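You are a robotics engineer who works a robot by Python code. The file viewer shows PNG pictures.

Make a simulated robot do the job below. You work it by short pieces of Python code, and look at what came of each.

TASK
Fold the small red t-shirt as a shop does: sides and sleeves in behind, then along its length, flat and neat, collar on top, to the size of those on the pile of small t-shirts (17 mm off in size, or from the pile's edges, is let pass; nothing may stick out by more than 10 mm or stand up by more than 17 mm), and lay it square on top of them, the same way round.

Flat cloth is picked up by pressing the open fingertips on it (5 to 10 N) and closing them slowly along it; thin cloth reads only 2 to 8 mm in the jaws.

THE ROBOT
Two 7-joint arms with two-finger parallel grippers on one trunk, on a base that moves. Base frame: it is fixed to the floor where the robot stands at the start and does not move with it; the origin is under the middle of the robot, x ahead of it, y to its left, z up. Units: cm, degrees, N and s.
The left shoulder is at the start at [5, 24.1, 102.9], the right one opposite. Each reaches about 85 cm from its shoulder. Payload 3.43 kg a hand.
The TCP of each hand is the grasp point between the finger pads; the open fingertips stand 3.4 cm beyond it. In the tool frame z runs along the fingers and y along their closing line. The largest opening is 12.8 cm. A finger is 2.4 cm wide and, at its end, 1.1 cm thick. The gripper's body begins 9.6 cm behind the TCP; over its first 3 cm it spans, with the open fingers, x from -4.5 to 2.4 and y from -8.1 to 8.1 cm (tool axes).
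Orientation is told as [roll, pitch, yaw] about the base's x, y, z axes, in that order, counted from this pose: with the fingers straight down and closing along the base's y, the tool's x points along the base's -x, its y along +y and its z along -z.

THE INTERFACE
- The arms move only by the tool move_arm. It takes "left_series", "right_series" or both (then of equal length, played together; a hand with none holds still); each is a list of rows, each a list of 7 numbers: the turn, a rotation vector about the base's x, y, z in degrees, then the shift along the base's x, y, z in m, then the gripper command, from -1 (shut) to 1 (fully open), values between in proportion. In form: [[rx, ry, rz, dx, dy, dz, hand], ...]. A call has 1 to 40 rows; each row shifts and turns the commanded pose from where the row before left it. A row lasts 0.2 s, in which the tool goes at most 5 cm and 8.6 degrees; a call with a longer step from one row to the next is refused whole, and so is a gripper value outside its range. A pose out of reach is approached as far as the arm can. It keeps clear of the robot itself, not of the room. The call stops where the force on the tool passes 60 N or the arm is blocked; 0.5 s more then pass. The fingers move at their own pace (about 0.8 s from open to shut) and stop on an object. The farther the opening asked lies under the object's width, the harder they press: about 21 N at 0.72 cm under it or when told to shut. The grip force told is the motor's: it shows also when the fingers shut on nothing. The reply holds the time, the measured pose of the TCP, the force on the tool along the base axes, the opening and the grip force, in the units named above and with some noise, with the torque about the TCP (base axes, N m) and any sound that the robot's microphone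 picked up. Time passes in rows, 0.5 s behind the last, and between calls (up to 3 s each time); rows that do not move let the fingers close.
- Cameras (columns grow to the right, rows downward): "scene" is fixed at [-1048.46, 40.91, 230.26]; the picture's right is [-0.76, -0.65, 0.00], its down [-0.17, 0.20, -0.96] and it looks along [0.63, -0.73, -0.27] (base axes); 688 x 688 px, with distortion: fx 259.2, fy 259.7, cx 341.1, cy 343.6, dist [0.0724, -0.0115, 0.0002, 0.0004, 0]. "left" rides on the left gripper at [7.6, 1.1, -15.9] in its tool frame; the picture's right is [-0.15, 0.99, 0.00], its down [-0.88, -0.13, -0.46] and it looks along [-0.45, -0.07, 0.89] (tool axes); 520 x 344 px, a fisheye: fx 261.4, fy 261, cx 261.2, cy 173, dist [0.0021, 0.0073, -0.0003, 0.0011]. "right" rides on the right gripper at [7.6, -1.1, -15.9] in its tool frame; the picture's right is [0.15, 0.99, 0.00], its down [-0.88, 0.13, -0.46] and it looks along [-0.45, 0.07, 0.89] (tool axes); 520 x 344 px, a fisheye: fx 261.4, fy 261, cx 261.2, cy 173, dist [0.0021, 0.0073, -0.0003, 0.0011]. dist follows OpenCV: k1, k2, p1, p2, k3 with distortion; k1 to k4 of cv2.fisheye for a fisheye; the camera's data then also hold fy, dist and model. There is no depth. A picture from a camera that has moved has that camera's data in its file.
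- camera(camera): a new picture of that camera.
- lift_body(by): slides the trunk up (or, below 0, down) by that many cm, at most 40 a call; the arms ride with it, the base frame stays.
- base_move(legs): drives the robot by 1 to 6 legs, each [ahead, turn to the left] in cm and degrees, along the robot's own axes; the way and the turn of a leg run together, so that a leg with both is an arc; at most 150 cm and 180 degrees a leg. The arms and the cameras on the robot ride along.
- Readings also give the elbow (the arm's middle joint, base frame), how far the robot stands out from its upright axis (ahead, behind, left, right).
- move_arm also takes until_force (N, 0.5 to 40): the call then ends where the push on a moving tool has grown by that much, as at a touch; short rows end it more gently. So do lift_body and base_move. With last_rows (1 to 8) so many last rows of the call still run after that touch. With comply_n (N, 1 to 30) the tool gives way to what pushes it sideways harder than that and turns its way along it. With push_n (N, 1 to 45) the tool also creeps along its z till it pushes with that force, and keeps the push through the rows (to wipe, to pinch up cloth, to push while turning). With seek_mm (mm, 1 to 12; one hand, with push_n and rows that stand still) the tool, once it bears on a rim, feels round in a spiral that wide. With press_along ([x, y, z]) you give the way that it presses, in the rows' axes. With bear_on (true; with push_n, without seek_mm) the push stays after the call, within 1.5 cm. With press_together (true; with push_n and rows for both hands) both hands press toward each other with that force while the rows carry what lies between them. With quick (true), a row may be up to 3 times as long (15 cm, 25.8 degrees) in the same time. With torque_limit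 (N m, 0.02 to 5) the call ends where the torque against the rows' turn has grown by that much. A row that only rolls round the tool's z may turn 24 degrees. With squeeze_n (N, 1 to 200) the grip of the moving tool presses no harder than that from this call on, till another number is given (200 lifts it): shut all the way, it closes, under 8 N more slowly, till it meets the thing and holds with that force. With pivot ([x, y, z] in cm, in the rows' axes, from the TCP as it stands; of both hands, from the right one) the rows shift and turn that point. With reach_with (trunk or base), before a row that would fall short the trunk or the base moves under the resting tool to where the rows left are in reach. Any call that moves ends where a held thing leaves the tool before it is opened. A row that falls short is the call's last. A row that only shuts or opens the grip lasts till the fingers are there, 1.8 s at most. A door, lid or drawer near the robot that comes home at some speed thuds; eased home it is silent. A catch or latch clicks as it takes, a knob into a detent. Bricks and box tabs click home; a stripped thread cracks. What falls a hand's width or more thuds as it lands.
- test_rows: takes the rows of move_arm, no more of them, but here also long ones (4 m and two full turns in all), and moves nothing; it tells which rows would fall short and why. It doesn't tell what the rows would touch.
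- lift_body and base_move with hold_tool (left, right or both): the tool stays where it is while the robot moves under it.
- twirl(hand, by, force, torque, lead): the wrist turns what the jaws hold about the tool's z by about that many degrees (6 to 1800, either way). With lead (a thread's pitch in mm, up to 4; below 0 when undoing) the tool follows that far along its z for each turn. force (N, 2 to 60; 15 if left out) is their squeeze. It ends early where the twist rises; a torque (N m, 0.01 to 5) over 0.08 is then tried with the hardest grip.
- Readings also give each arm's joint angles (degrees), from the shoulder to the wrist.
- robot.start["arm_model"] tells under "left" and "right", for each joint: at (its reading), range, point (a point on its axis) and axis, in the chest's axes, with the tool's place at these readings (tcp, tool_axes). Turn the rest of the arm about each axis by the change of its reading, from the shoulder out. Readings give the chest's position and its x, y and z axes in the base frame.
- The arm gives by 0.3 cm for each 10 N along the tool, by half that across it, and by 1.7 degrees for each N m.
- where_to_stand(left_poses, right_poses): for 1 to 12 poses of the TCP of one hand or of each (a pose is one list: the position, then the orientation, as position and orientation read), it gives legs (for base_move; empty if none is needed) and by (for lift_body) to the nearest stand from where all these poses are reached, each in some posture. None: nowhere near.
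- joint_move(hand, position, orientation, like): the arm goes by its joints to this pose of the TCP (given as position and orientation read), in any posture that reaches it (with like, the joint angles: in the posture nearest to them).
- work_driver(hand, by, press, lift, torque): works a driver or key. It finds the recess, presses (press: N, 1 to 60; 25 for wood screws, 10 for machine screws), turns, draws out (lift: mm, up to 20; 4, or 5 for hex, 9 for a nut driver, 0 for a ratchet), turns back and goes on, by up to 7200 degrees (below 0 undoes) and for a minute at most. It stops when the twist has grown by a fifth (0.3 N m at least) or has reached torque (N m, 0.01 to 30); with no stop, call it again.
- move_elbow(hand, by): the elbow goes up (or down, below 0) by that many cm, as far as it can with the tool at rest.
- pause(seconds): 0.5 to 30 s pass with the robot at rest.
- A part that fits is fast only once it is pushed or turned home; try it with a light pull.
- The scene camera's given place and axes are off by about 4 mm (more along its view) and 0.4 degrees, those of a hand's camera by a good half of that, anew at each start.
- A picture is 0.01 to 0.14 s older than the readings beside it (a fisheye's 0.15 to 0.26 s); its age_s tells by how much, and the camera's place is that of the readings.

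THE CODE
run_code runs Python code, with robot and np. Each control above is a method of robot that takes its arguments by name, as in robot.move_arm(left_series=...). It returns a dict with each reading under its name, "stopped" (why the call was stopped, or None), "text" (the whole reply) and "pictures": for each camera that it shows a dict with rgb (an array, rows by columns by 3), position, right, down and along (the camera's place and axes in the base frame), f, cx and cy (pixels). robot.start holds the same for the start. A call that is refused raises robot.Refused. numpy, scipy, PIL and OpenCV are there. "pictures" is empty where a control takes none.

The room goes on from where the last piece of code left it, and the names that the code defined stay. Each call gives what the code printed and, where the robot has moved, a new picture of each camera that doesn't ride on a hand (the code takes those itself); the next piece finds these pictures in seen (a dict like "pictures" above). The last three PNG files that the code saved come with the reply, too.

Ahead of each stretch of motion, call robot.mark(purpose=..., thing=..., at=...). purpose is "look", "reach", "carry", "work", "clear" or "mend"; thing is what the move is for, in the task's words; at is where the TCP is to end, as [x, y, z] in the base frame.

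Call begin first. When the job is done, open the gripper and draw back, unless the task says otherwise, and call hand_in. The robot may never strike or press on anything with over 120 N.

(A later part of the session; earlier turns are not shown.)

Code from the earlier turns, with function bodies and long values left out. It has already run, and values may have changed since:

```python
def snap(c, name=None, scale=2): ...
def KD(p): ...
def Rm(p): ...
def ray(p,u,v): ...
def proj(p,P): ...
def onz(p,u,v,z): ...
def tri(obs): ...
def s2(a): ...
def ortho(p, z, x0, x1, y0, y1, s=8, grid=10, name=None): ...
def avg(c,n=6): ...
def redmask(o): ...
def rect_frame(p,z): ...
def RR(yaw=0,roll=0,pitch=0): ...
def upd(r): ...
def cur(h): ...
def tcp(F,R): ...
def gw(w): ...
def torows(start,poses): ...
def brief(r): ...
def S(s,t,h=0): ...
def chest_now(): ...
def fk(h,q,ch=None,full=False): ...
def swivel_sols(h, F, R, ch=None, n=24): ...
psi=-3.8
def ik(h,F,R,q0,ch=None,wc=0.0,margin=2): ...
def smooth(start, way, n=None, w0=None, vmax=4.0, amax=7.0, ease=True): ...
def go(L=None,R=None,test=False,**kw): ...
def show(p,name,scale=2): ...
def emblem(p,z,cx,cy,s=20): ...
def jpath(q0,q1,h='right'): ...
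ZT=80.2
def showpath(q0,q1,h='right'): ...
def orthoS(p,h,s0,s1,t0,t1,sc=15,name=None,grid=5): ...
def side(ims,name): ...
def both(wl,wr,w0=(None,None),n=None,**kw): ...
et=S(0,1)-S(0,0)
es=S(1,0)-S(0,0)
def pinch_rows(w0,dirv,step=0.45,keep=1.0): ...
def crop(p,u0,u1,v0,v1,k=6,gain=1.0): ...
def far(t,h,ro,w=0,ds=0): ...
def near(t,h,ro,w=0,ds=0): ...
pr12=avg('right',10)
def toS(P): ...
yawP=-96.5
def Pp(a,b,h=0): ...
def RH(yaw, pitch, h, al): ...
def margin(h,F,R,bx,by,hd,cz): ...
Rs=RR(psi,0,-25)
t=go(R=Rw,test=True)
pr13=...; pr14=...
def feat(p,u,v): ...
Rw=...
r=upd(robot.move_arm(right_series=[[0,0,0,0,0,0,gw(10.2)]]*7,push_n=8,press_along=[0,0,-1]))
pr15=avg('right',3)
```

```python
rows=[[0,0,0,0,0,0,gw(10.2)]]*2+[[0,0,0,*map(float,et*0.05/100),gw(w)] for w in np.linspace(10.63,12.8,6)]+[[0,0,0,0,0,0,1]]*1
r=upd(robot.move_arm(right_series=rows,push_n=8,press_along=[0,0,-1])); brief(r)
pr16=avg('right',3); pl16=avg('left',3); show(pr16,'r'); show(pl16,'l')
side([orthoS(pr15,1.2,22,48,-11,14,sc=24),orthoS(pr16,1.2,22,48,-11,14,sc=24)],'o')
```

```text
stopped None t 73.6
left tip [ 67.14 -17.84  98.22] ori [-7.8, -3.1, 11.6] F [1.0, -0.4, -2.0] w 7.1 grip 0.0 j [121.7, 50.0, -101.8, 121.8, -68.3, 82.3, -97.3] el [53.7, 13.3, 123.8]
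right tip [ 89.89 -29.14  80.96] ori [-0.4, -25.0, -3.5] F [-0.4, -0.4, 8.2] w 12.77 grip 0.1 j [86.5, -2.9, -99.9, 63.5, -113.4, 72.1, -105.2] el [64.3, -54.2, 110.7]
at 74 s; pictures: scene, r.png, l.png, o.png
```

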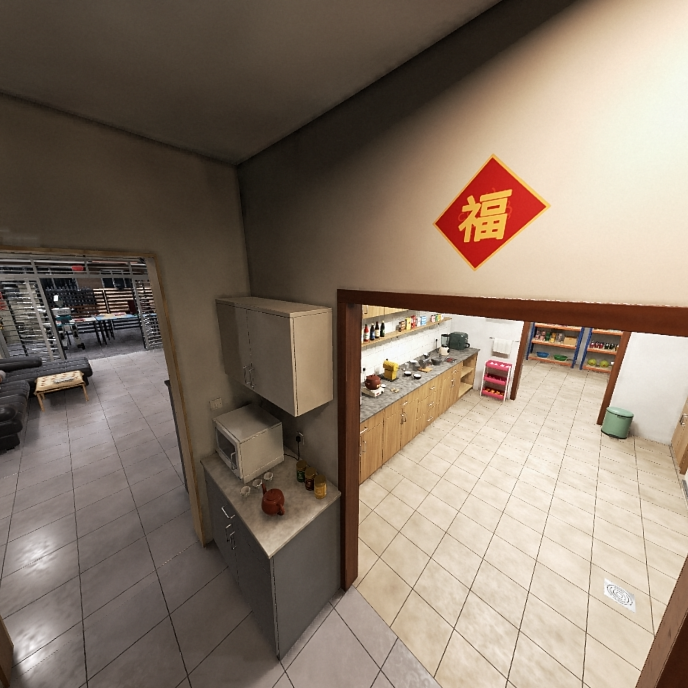

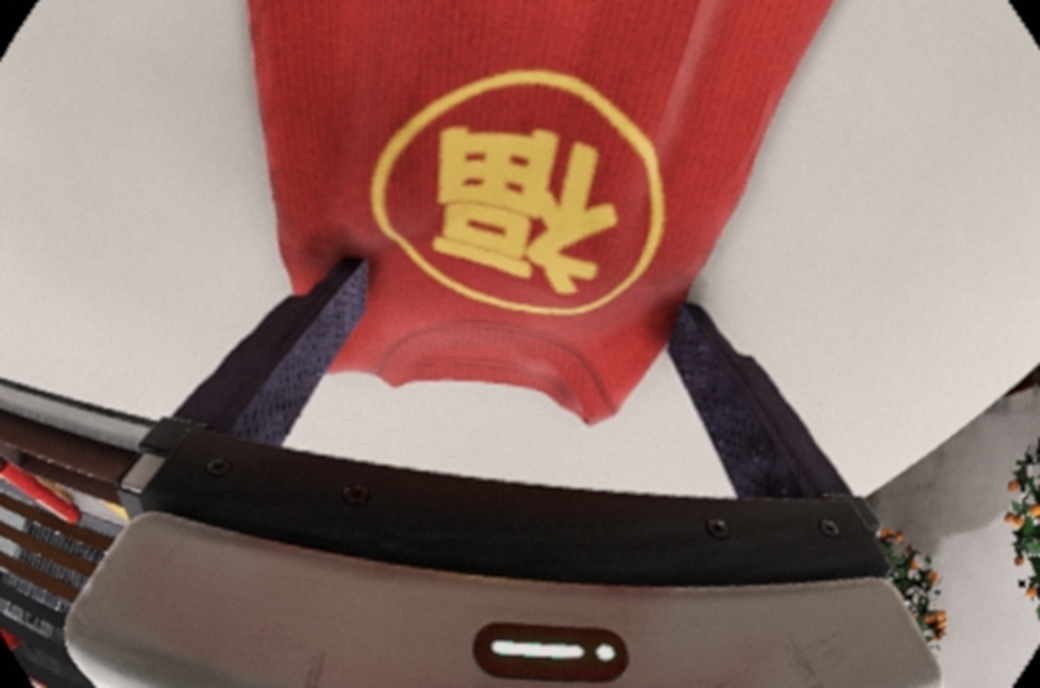

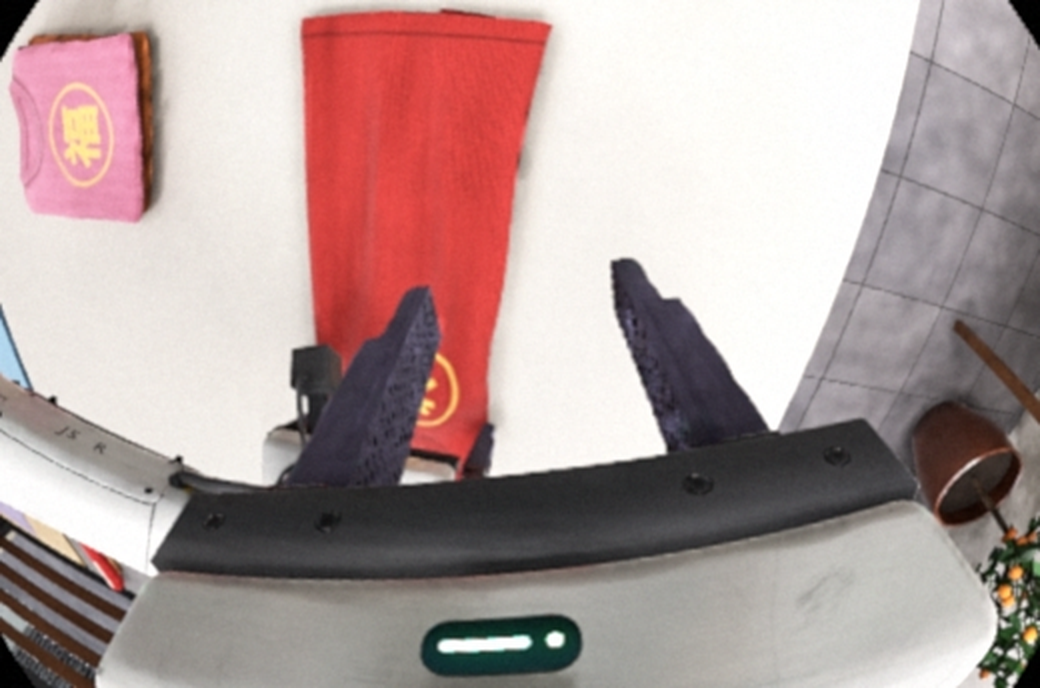

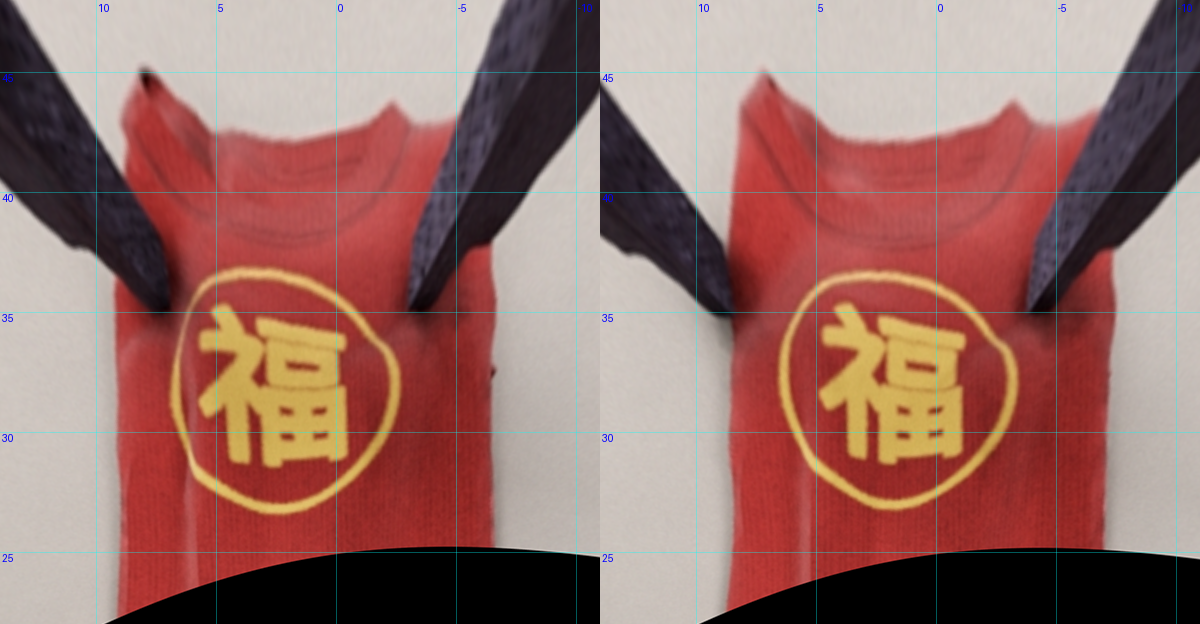

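```python
AL={'left':15,'right':23}
def hx(h,s,t,hh,pitch=0,w=6,da=0): return (S(s,t,hh),RH(psi,pitch,h,AL[h]+da),w)
sM=21.8; tLh,tRh=6.3,-4.5
wl=[(S(18,10.5,14),RH(psi-38,0,'left',12),6),hx('left',sM,tLh+0.7,9)]
wr=[(S(36.2,2.2,4.5),Rs,12.8),(S(33,-2,9),RR(psi-25,10,-16),9.5),hx('right',sM,tRh-0.7,9)]
L,Rw=both(wl,wr,w0=(7.1,12.8),amax=7.5)
nxt=[(sM,1,0),(24.3,1,0),(27,5,-8),(33,12,-22),(37,21,-35)]
t=go(L+[hx('left',s,tLh,h,p) for s,h,p in nxt],Rw+[hx('right',s,tRh,h,p) for s,h,p in nxt],test=True); print(len(L))
if 'every row' in t:
    robot.mark(purpose="reach", thing="small red t-shirt", at=list(map(float,tcp(*hx('right',sM,tRh,1)[:2]))))
    go(L,Rw)
    pl17=avg('left',6); pr17=avg('right',6); show(pl17,'l'); show(pr17,'r')
    side([orthoS(pl17,1,-3,48,-14,16,sc=18),orthoS(pr17,1,-3,48,-14,16,sc=18)],'o')
```

```text
every row is in reach
21
stopped None t 78.3
left tip [ 75.71 -23.5   89.14] ori [-0.3, 15.1, 86.1] F [-1.2, -1.7, 0.1] w 6.1 grip 0.1 j [111.2, 37.0, -113.9, 100.4, -66.0, 64.4, -37.3] el [59.5, 7.8, 121.5]
right tip [ 74.9  -35.74  88.92] ori [0.2, 23.2, -94.1] F [0.3, -0.6, 1.3] w 6.1 grip 0.0 j [81.0, 32.3, -77.1, 100.9, -88.3, 77.5, -20.3] el [60.1, -72.5, 109.1]
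at 78 s; pictures: scene, l.png, r.png, o.png
```

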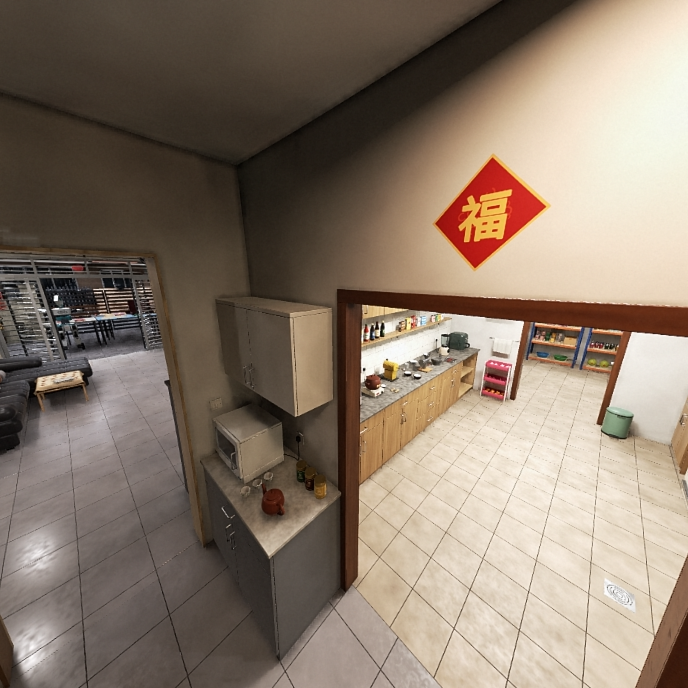

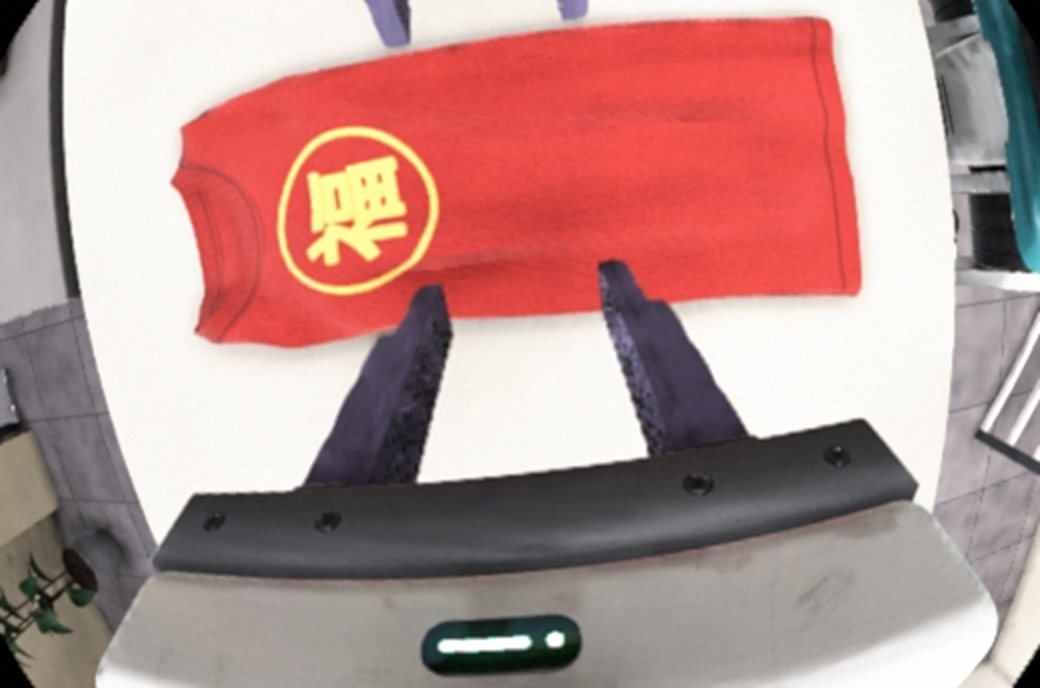

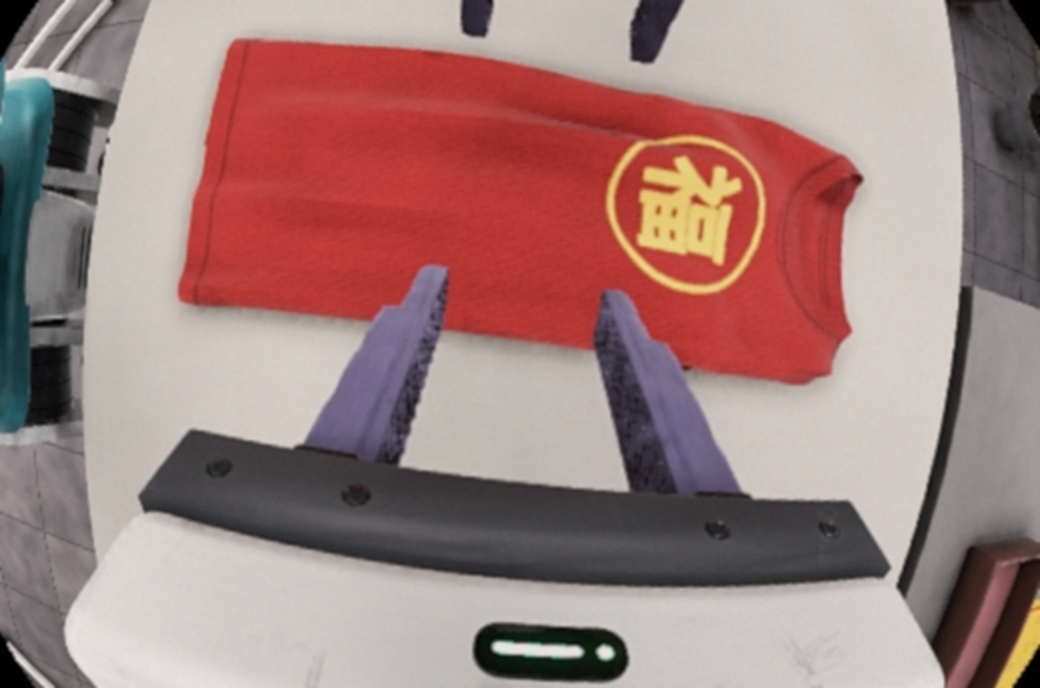

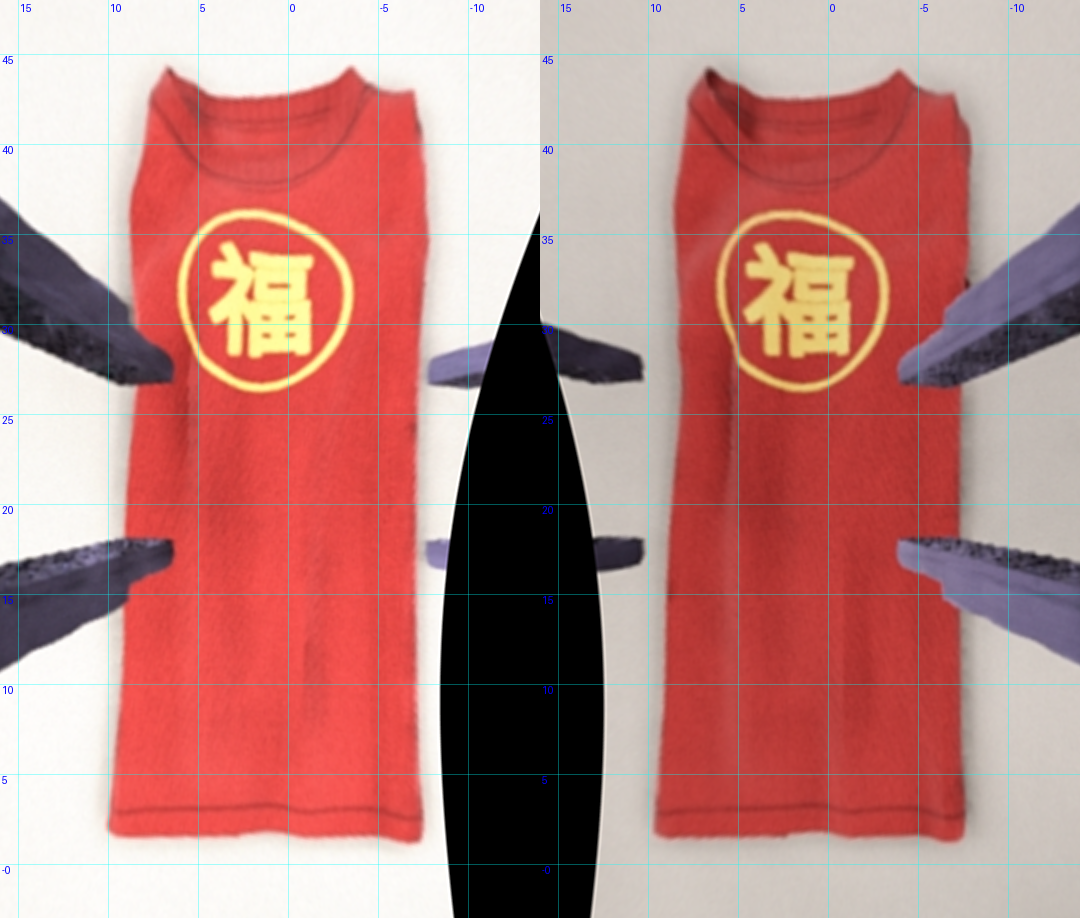

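```python
sM=21.9; tLh,tRh=5.9,-4.4
robot.mark(purpose="work", thing="small red t-shirt", at=list(map(float,tcp(*hx('right',sM,tRh,1)[:2]))))
L,Rw=both([hx('left',sM+.1,tLh,1.3,w=5.6)],[hx('right',sM-.1,tRh,1.45,w=5.6)],w0=(5.6,5.6),vmax=2.0)
t=go(L,Rw,test=True)
if 'every row' in t:
    go(L,Rw)
    z=[[0,0,0,0,0,0,gw(5.6)]]
    rl=z*8+[[0,0,0,*map(float,et*0.16/100),gw(5.6)]]*5+z
    rr=z*8+[[0,0,0,*map(float,-et*0.08/100),gw(5.6)]]*5+z
    r=upd(robot.move_arm(left_series=rl,right_series=rr,push_n=8,press_along=[0,0,-1])); brief(r)
    pl18=avg('left',3); pr18=avg('right',3); show(pl18,'l'); show(pr18,'r')
    side([orthoS(pl18,1,-3,48,-14,16,sc=18),orthoS(pr18,1,-3,48,-14,16,sc=18)],'o')
    print(toS(cur('left')[0]),toS(cur('right')[0]))
```

```text
every row is in reach
stopped None t 80.1
left tip [ 75.84 -24.55  81.5 ] ori [0.3, 15.0, 86.3] F [1.7, 0.4, -1.2] w 5.62 grip 0.2 j [103.7, 33.3, -118.1, 98.1, -71.0, 56.2, -36.7] el [61.4, 6.1, 118.3]
right tip [ 74.93 -34.85  81.63] ori [0.1, 23.1, -93.6] F [-0.6, 0.4, 2.2] w 5.59 grip 0.0 j [74.2, 30.8, -81.2, 98.6, -94.8, 71.0, -22.6] el [59.8, -71.8, 105.6]
stopped None t 83.1
left tip [ 75.92 -24.    80.65] ori [0.0, 15.5, 86.2] F [0.1, -3.5, 8.3] w 5.62 grip 0.0 j [102.5, 34.3, -118.3, 98.0, -71.9, 55.2, -37.7] el [61.2, 6.6, 117.7]
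right tip [ 74.86 -34.98  80.89] ori [0.1, 23.4, -93.6] F [-0.5, 3.2, 7.2] w 5.59 grip 0.1 j [73.2, 31.1, -81.5, 98.3, -95.2, 70.1, -23.3] el [59.6, -71.9, 105.2]
[22.08878833  6.48154717  0.45365646] [21.76013564 -4.55061195  0.68963903]
at 83 s; pictures: scene, l.png, r.png, o.png
```

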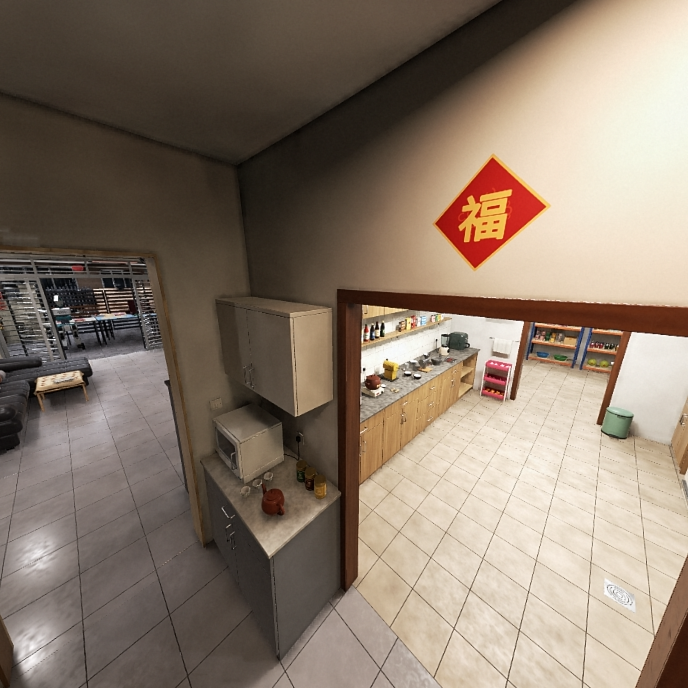

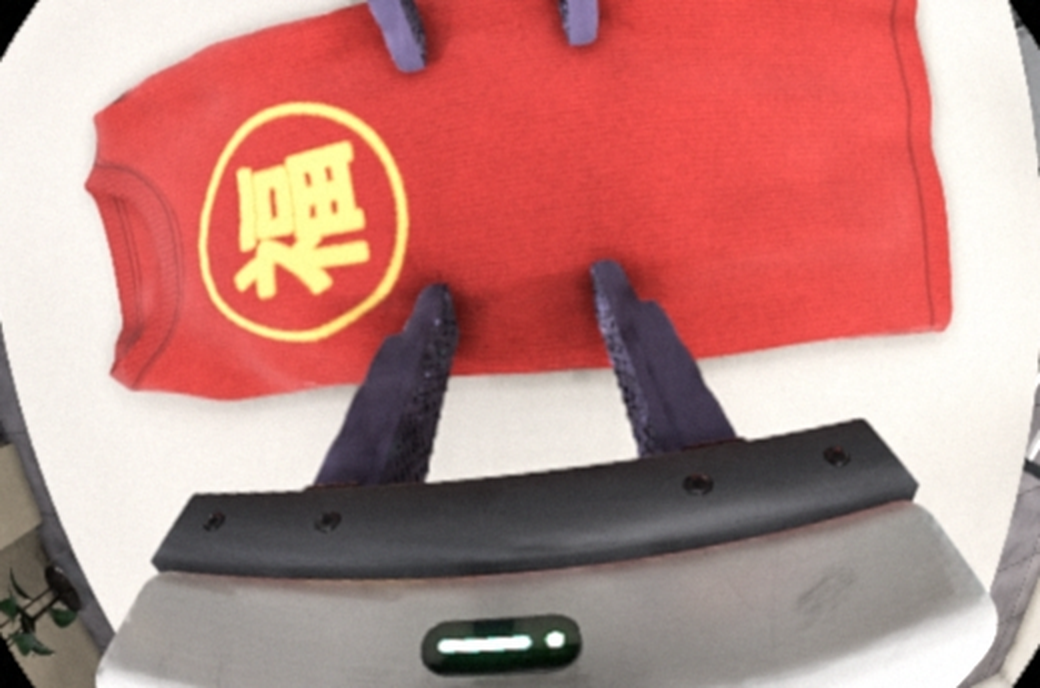

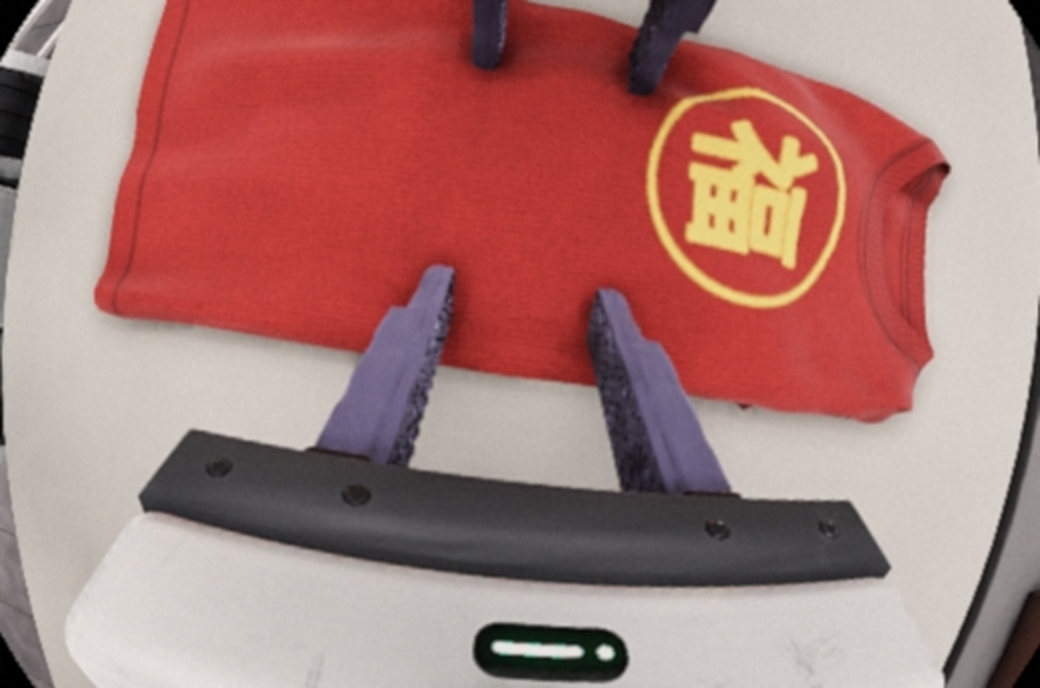

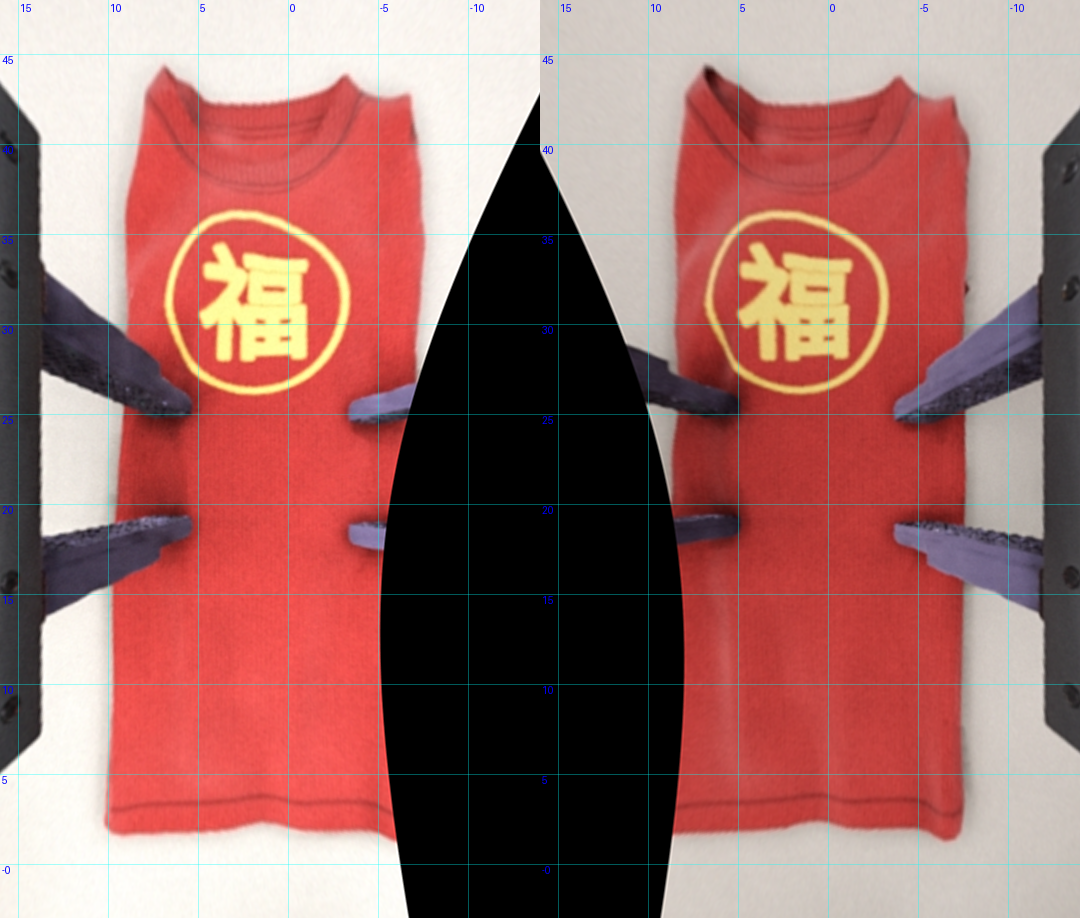

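```python
rows=[]; w=5.6
while w-0.45>1.5:
    w-=0.45; rows.append([0,0,0,*map(float,es*0.225/100),gw(w)])
rows+=[[0,0,0,*map(float,es*0.15/100),-1]]*2+[[0,0,0,0,0,0,-1]]*3
r=upd(robot.move_arm(left_series=rows,right_series=rows,push_n=8,press_along=[0,0,-1])); brief(r)
pl19=avg('left',3); pr19=avg('right',3); show(pl19,'l'); show(pr19,'r')
side([orthoS(pl19,1,-3,48,-14,16,sc=18),orthoS(pr19,1,-3,48,-14,16,sc=18)],'o')
print(toS(cur('left')[0]),toS(cur('right')[0]))
```

```text
stopped None t 86.0
left tip [ 78.11 -24.    80.65] ori [0.2, 15.4, 86.1] F [-2.6, -0.1, 7.9] w 0.81 grip 7.4 j [100.8, 32.4, -116.8, 91.9, -69.9, 57.2, -41.9] el [61.9, 5.7, 117.1]
right tip [ 77.03 -35.22  80.89] ori [-0.1, 23.1, -93.7] F [-4.2, 3.0, 7.6] w 0.78 grip 20.5 j [73.7, 29.1, -81.0, 92.6, -93.6, 70.9, -27.2] el [60.1, -71.0, 105.3]
[24.27117027  6.62311901  0.4520956 ] [23.94044017 -4.64203265  0.69261167]
at 86 s; pictures: scene, l.png, r.png, o.png
```

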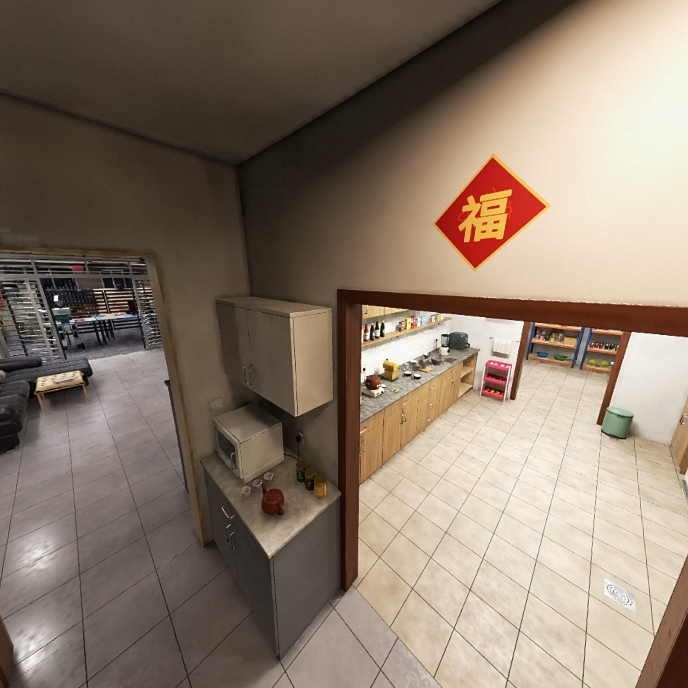

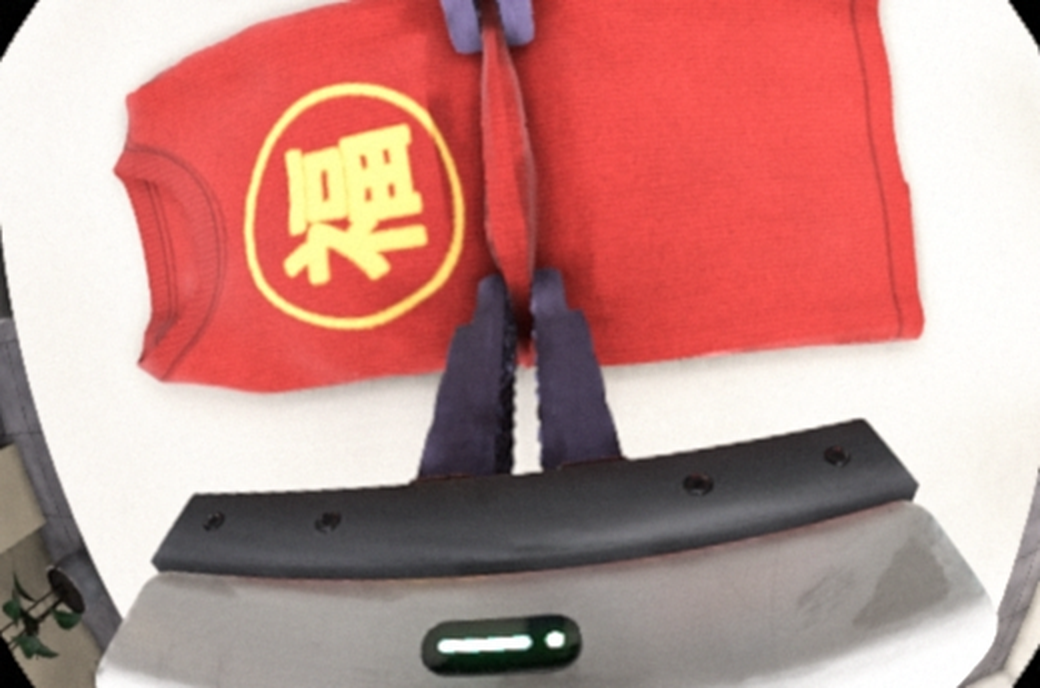

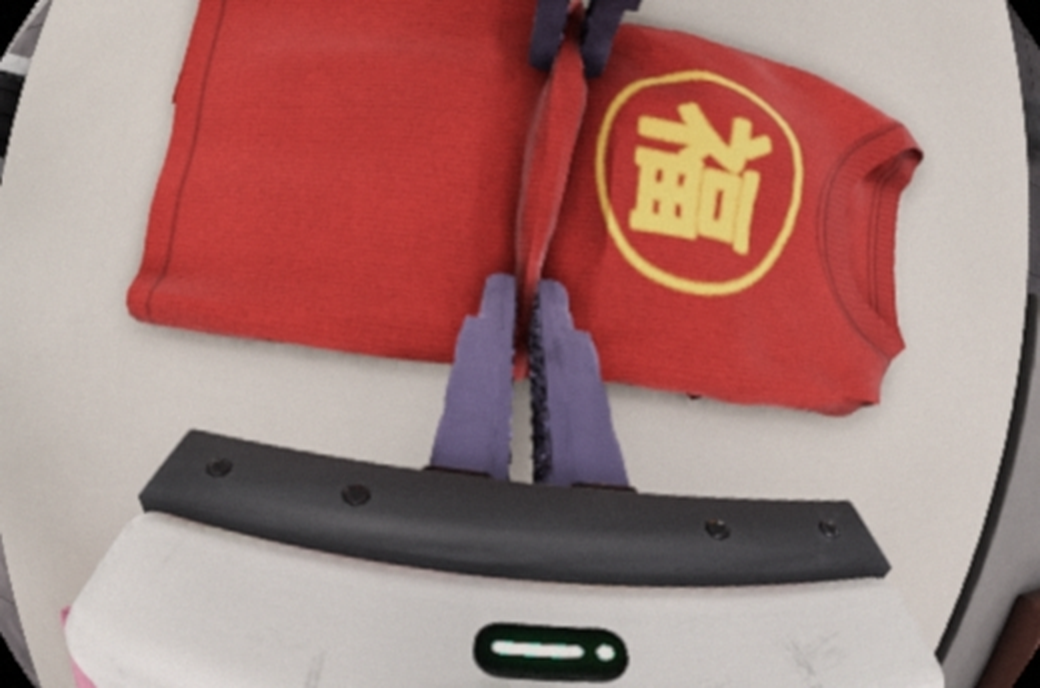

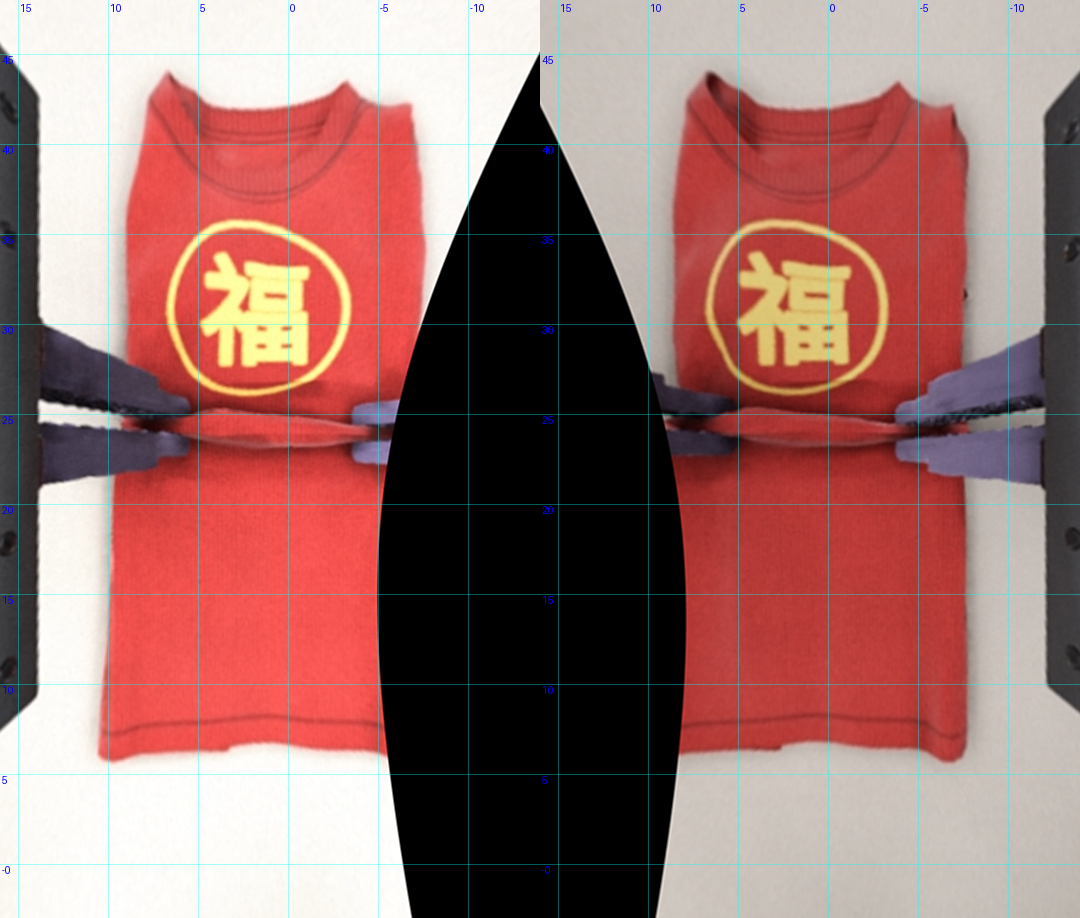

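```python
def pair(s,h,p,da=0): return hx('left',s+.15,6.65,h+0.3,p,0,da),hx('right',s-.15,-4.65,h+0.5,p,0,da)
way=[(24.2,1.5,0),(26,5,-5),(31,11.5,-14),(35.5,18,-22),(37,23.5,-25)]
L,Rw=both([pair(*a)[0] for a in way],[pair(*a)[1] for a in way],vmax=2.0)
robot.mark(purpose="work", thing="small red t-shirt", at=list(map(float,tcp(*pair(*way[-1])[1][:2]))))
t=go(L,Rw,test=True)
if 'every row' in t: go(L,Rw)
pl20=avg('left',4); pr20=avg('right',4); show(pl20,'l'); show(pr20,'r')
print(toS(pl20['position']),toS(pr20['position']))
```

```text
every row is in reach
stopped None t 90.2
left tip [ 91.02 -24.68 103.5 ] ori [-25.5, 13.2, 80.1] F [-0.5, -2.2, -3.5] w 0.78 grip 6.3 j [118.3, 30.0, -107.2, 81.7, -73.3, 63.9, -45.5] el [59.79, 4.5, 125.6]
right tip [ 90.01 -36.14 103.83] ori [26.9, 20.6, -83.8] F [-0.6, -0.4, -0.7] w 0.73 grip 18.7 j [95.0, 24.2, -72.6, 82.4, -97.2, 77.8, -34.1] el [62.1, -68.7, 116.1]
[27.50996812  4.19491554 41.5325    ] [27.12786042 -5.10335076 41.99      ]
at 91 s; pictures: scene, l.png, r.png
```

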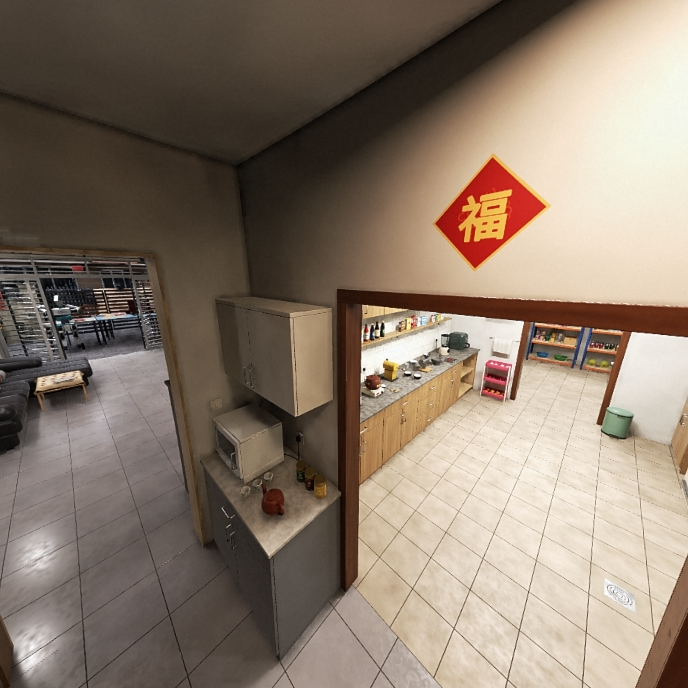

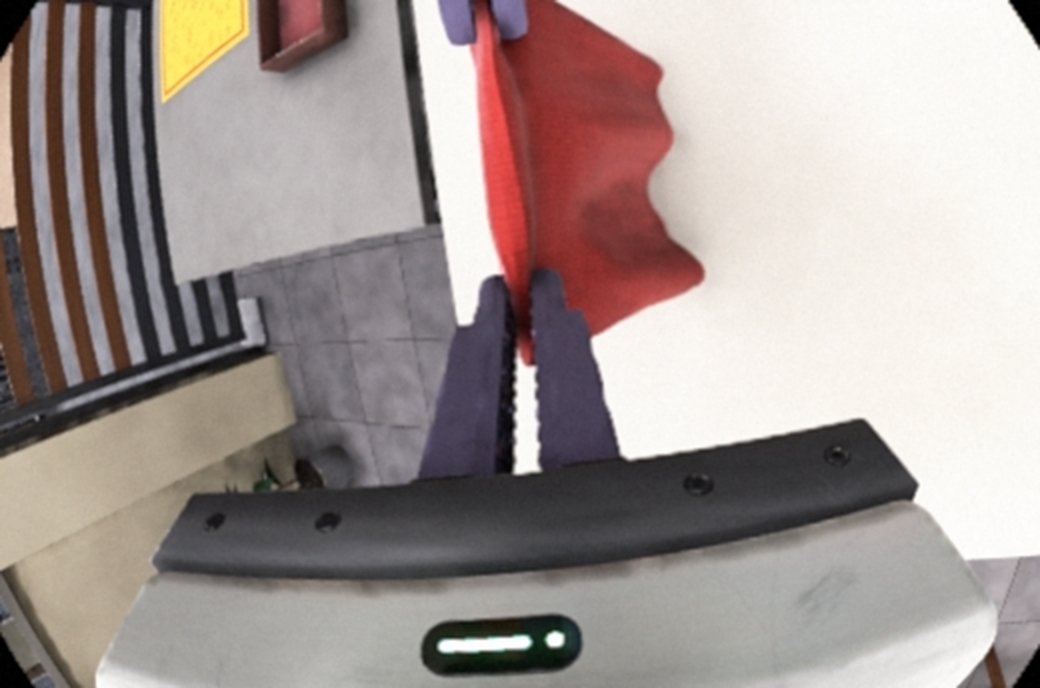

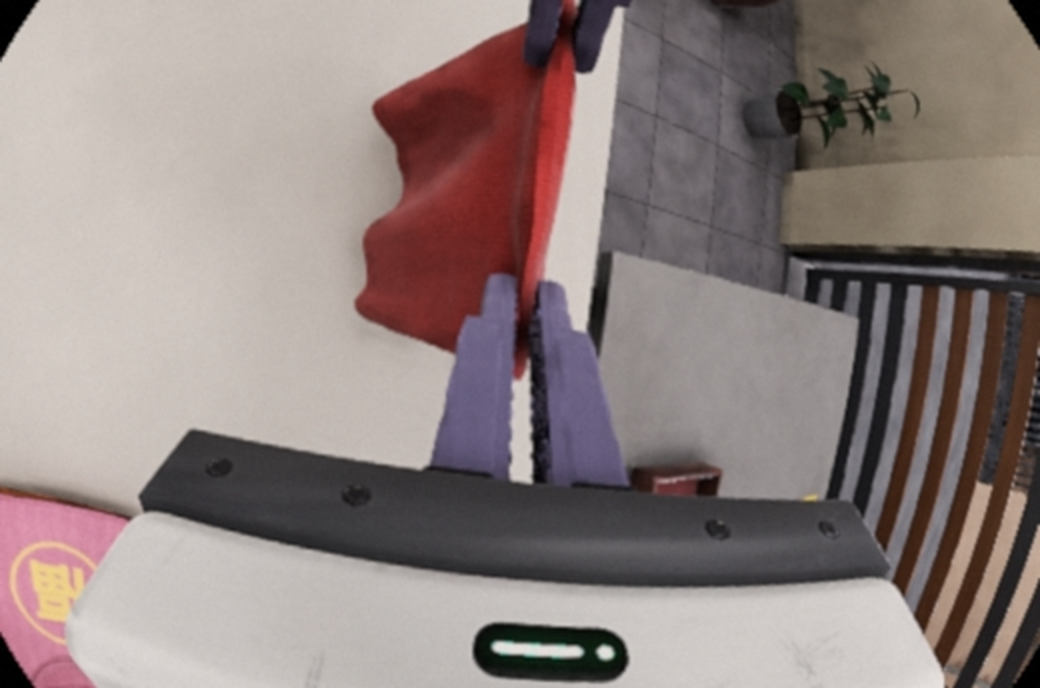

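```python
for k,(a,b) in {'hem L':((703,272),(374,108)),'hem R':((662,70),(356,303)),'valley':((648,185),(402,190)),'bump':((673,135),(364,235))}.items():
    X,e=tri([feat(pl20,*a),feat(pr20,*b)]); print(k,toS(X).round(1),e, 'at h=6.3:',toS(onz(*feat(pl20,*a),ZT+6.3)).round(1),toS(onz(*feat(pr20,*b),ZT+6.3)).round(1))
side([crop(pl20,225,365,0,190,5,1.2),crop(pr20,165,305,0,190,5,1.4)],'z')
```

```text
hem L [32.8  8.4  4.1] [array([-0.4,  0.2]), array([-0.4,  0. ])] at h=6.3: [32.4  8.1  6.3] [32.5  7.6  6.3]
hem R [33.6 -6.1  5.2] [array([-0.5,  0.1]), array([-0.5, -0.1])] at h=6.3: [33.4 -5.8  6.3] [33.5 -6.1  6.3]
valley [35.4  2.   6.9] [array([-0.1,  0.1]), array([-0.2,  0. ])] at h=6.3: [35.5  1.9  6.3] [35.6  2.1  6.3]
bump [33.5 -1.4  5.4] [array([-0.3,  0.1]), array([-0.3,  0. ])] at h=6.3: [33.3 -1.2  6.3] [33.4 -1.4  6.3]
at 91 s; pictures: z.png
```

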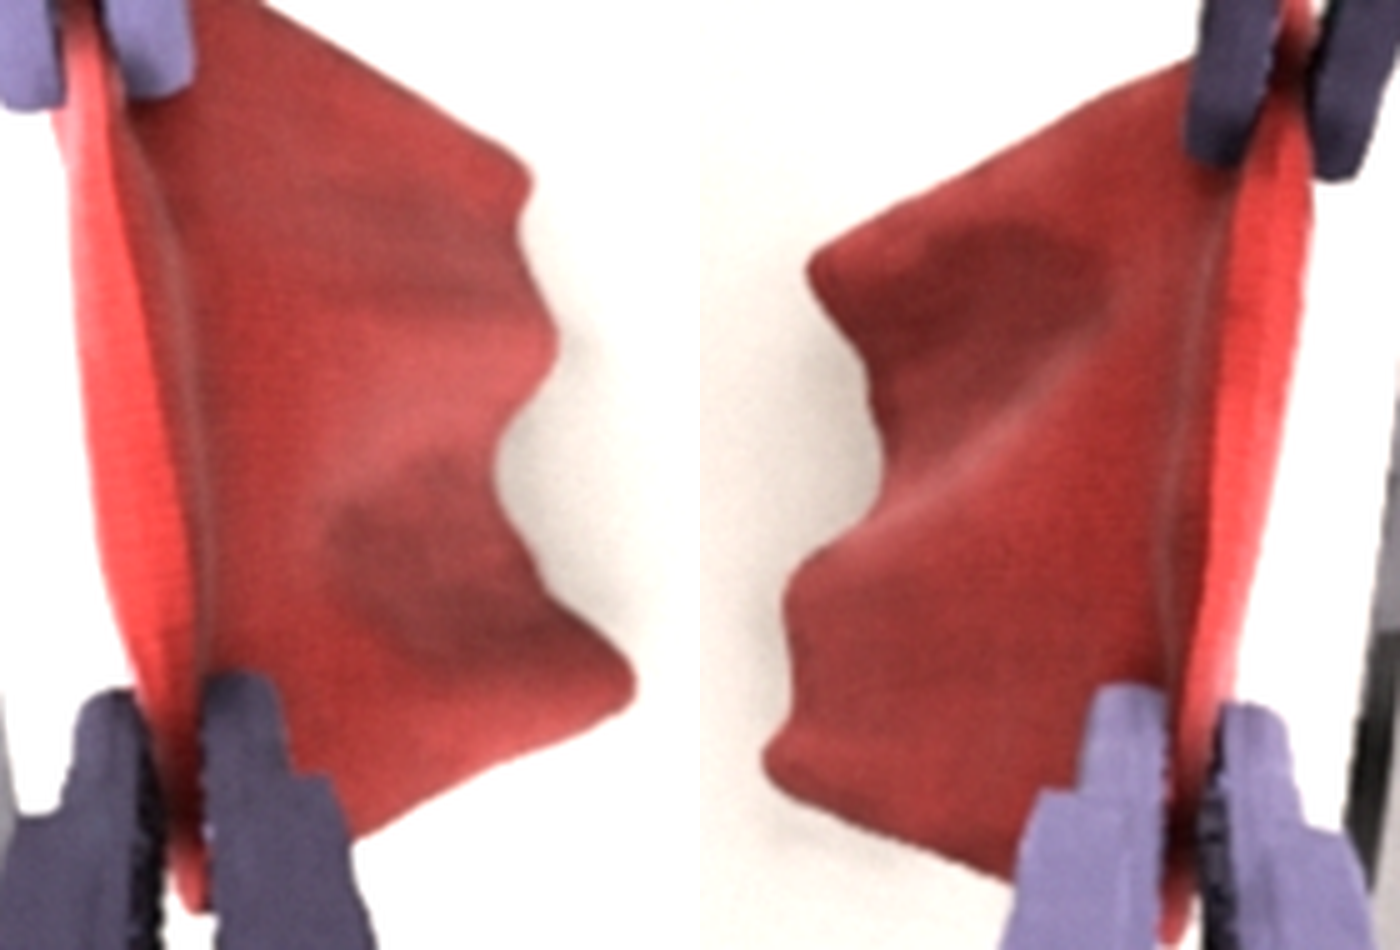

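```python
res=[]
for Lb in (-7,-9,-11,-13):
  for hd in (-30,-35,-40,-45,-50):
    for mode in ('arc','straight'):
      for cz in (113,117,121):
        h0=np.radians(-1.5); h1=np.radians(hd)
        if mode=='arc':
            Rr=Lb/(h1-h0); bx=29.28+Rr*(np.sin(h1)-np.sin(h0)); by=-32.75-Rr*(np.cos(h1)-np.cos(h0))
        else: bx=29.28+Lb*np.cos(h0); by=-32.75+Lb*np.sin(h0)
        m=min(margin(h,Pp(a,b,hh),RH(yawP,pi,h,al),bx,by,hd,cz) for h,b,al in (('left',5.65,12),('right',-5.65,20)) for a,hh,pi in ((27,21,-38),(14,9,-35),(2.5,2.5,-28),(-1,3,-20)))
        res.append((round(float(m[0]),1),m[1],mode,Lb,hd,cz,round(bx,1),round(by,1)))
res.sort(reverse=True)
for x in res[:14]: print(x)
```

```text
(4.0, 'far', 'arc', -7, -45, 121, np.float64(23.0), np.float64(-30.1))
(3.8, 'cross', 'arc', -7, -50, 121, np.float64(23.2), np.float64(-29.8))
(3.7, 'far', 'straight', -7, -40, 121, np.float64(22.3), np.float64(-32.6))
(3.6, 'far', 'arc', -7, -45, 117, np.float64(23.0), np.float64(-30.1))
(3.5, 'cross', 'arc', -7, -50, 117, np.float64(23.2), np.float64(-29.8))
(3.4, 'cross', 'arc', -9, -50, 121, np.float64(21.4), np.float64(-29.0))
(3.3, 'far', 'straight', -7, -40, 117, np.float64(22.3), np.float64(-32.6))
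(3.2, 'cross', 'straight', -7, -45, 121, np.float64(22.3), np.float64(-32.6))
(3.2, 'cross', 'arc', -7, -50, 113, np.float64(23.2), np.float64(-29.8))
(3.2, 'cross', 'arc', -9, -50, 117, np.float64(21.4), np.float64(-29.0))
(3.0, 'cross', 'arc', -9, -50, 113, np.float64(21.4), np.float64(-29.0))
(2.9, 'far', 'arc', -7, -45, 113, np.float64(23.0), np.float64(-30.1))
(2.8, 'far', 'arc', -11, -50, 121, np.float64(19.7), np.float64(-28.1))
(2.8, 'cross', 'straight', -7, -45, 117, np.float64(22.3), np.float64(-32.6))
at 91 s; pictures: none, as the robot has not moved
```

```python
robot.mark(purpose="carry", thing="small red t-shirt", at=[53,-78,108])
r=upd(robot.lift_body(by=6)); print(r['stopped'])
r=upd(robot.base_move(legs=[[-3,0],[-6,-44]])); brief(r); print(r['robot x, y, heading'],r['chest position'])
pl21=avg('left',4); pr21=avg('right',4); show(pl21,'l'); show(pr21,'r')
```

```text
None
stopped None t 96.5
left tip [ 70.68 -67.79 109.45] ori [-25.6, 13.2, 35.8] F [-1.2, -2.4, -1.9] w 0.76 grip 6.5 j [119.2, 29.8, -108.6, 81.9, -72.4, 63.0, -45.6] el [68.6, -25.0, 132.0]
right tip [ 61.98 -75.3  109.8 ] ori [26.8, 20.6, -128.3] F [-1.3, 0.6, 0.7] w 0.73 grip 19.0 j [95.2, 24.3, -72.9, 82.4, -97.2, 77.7, -33.9] el [19.3, -79.0, 122.2]
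[20.61, -29.97, -45.5] [20.76, -30.28, 118.97]
at 98 s; pictures: scene, l.png, r.png
```

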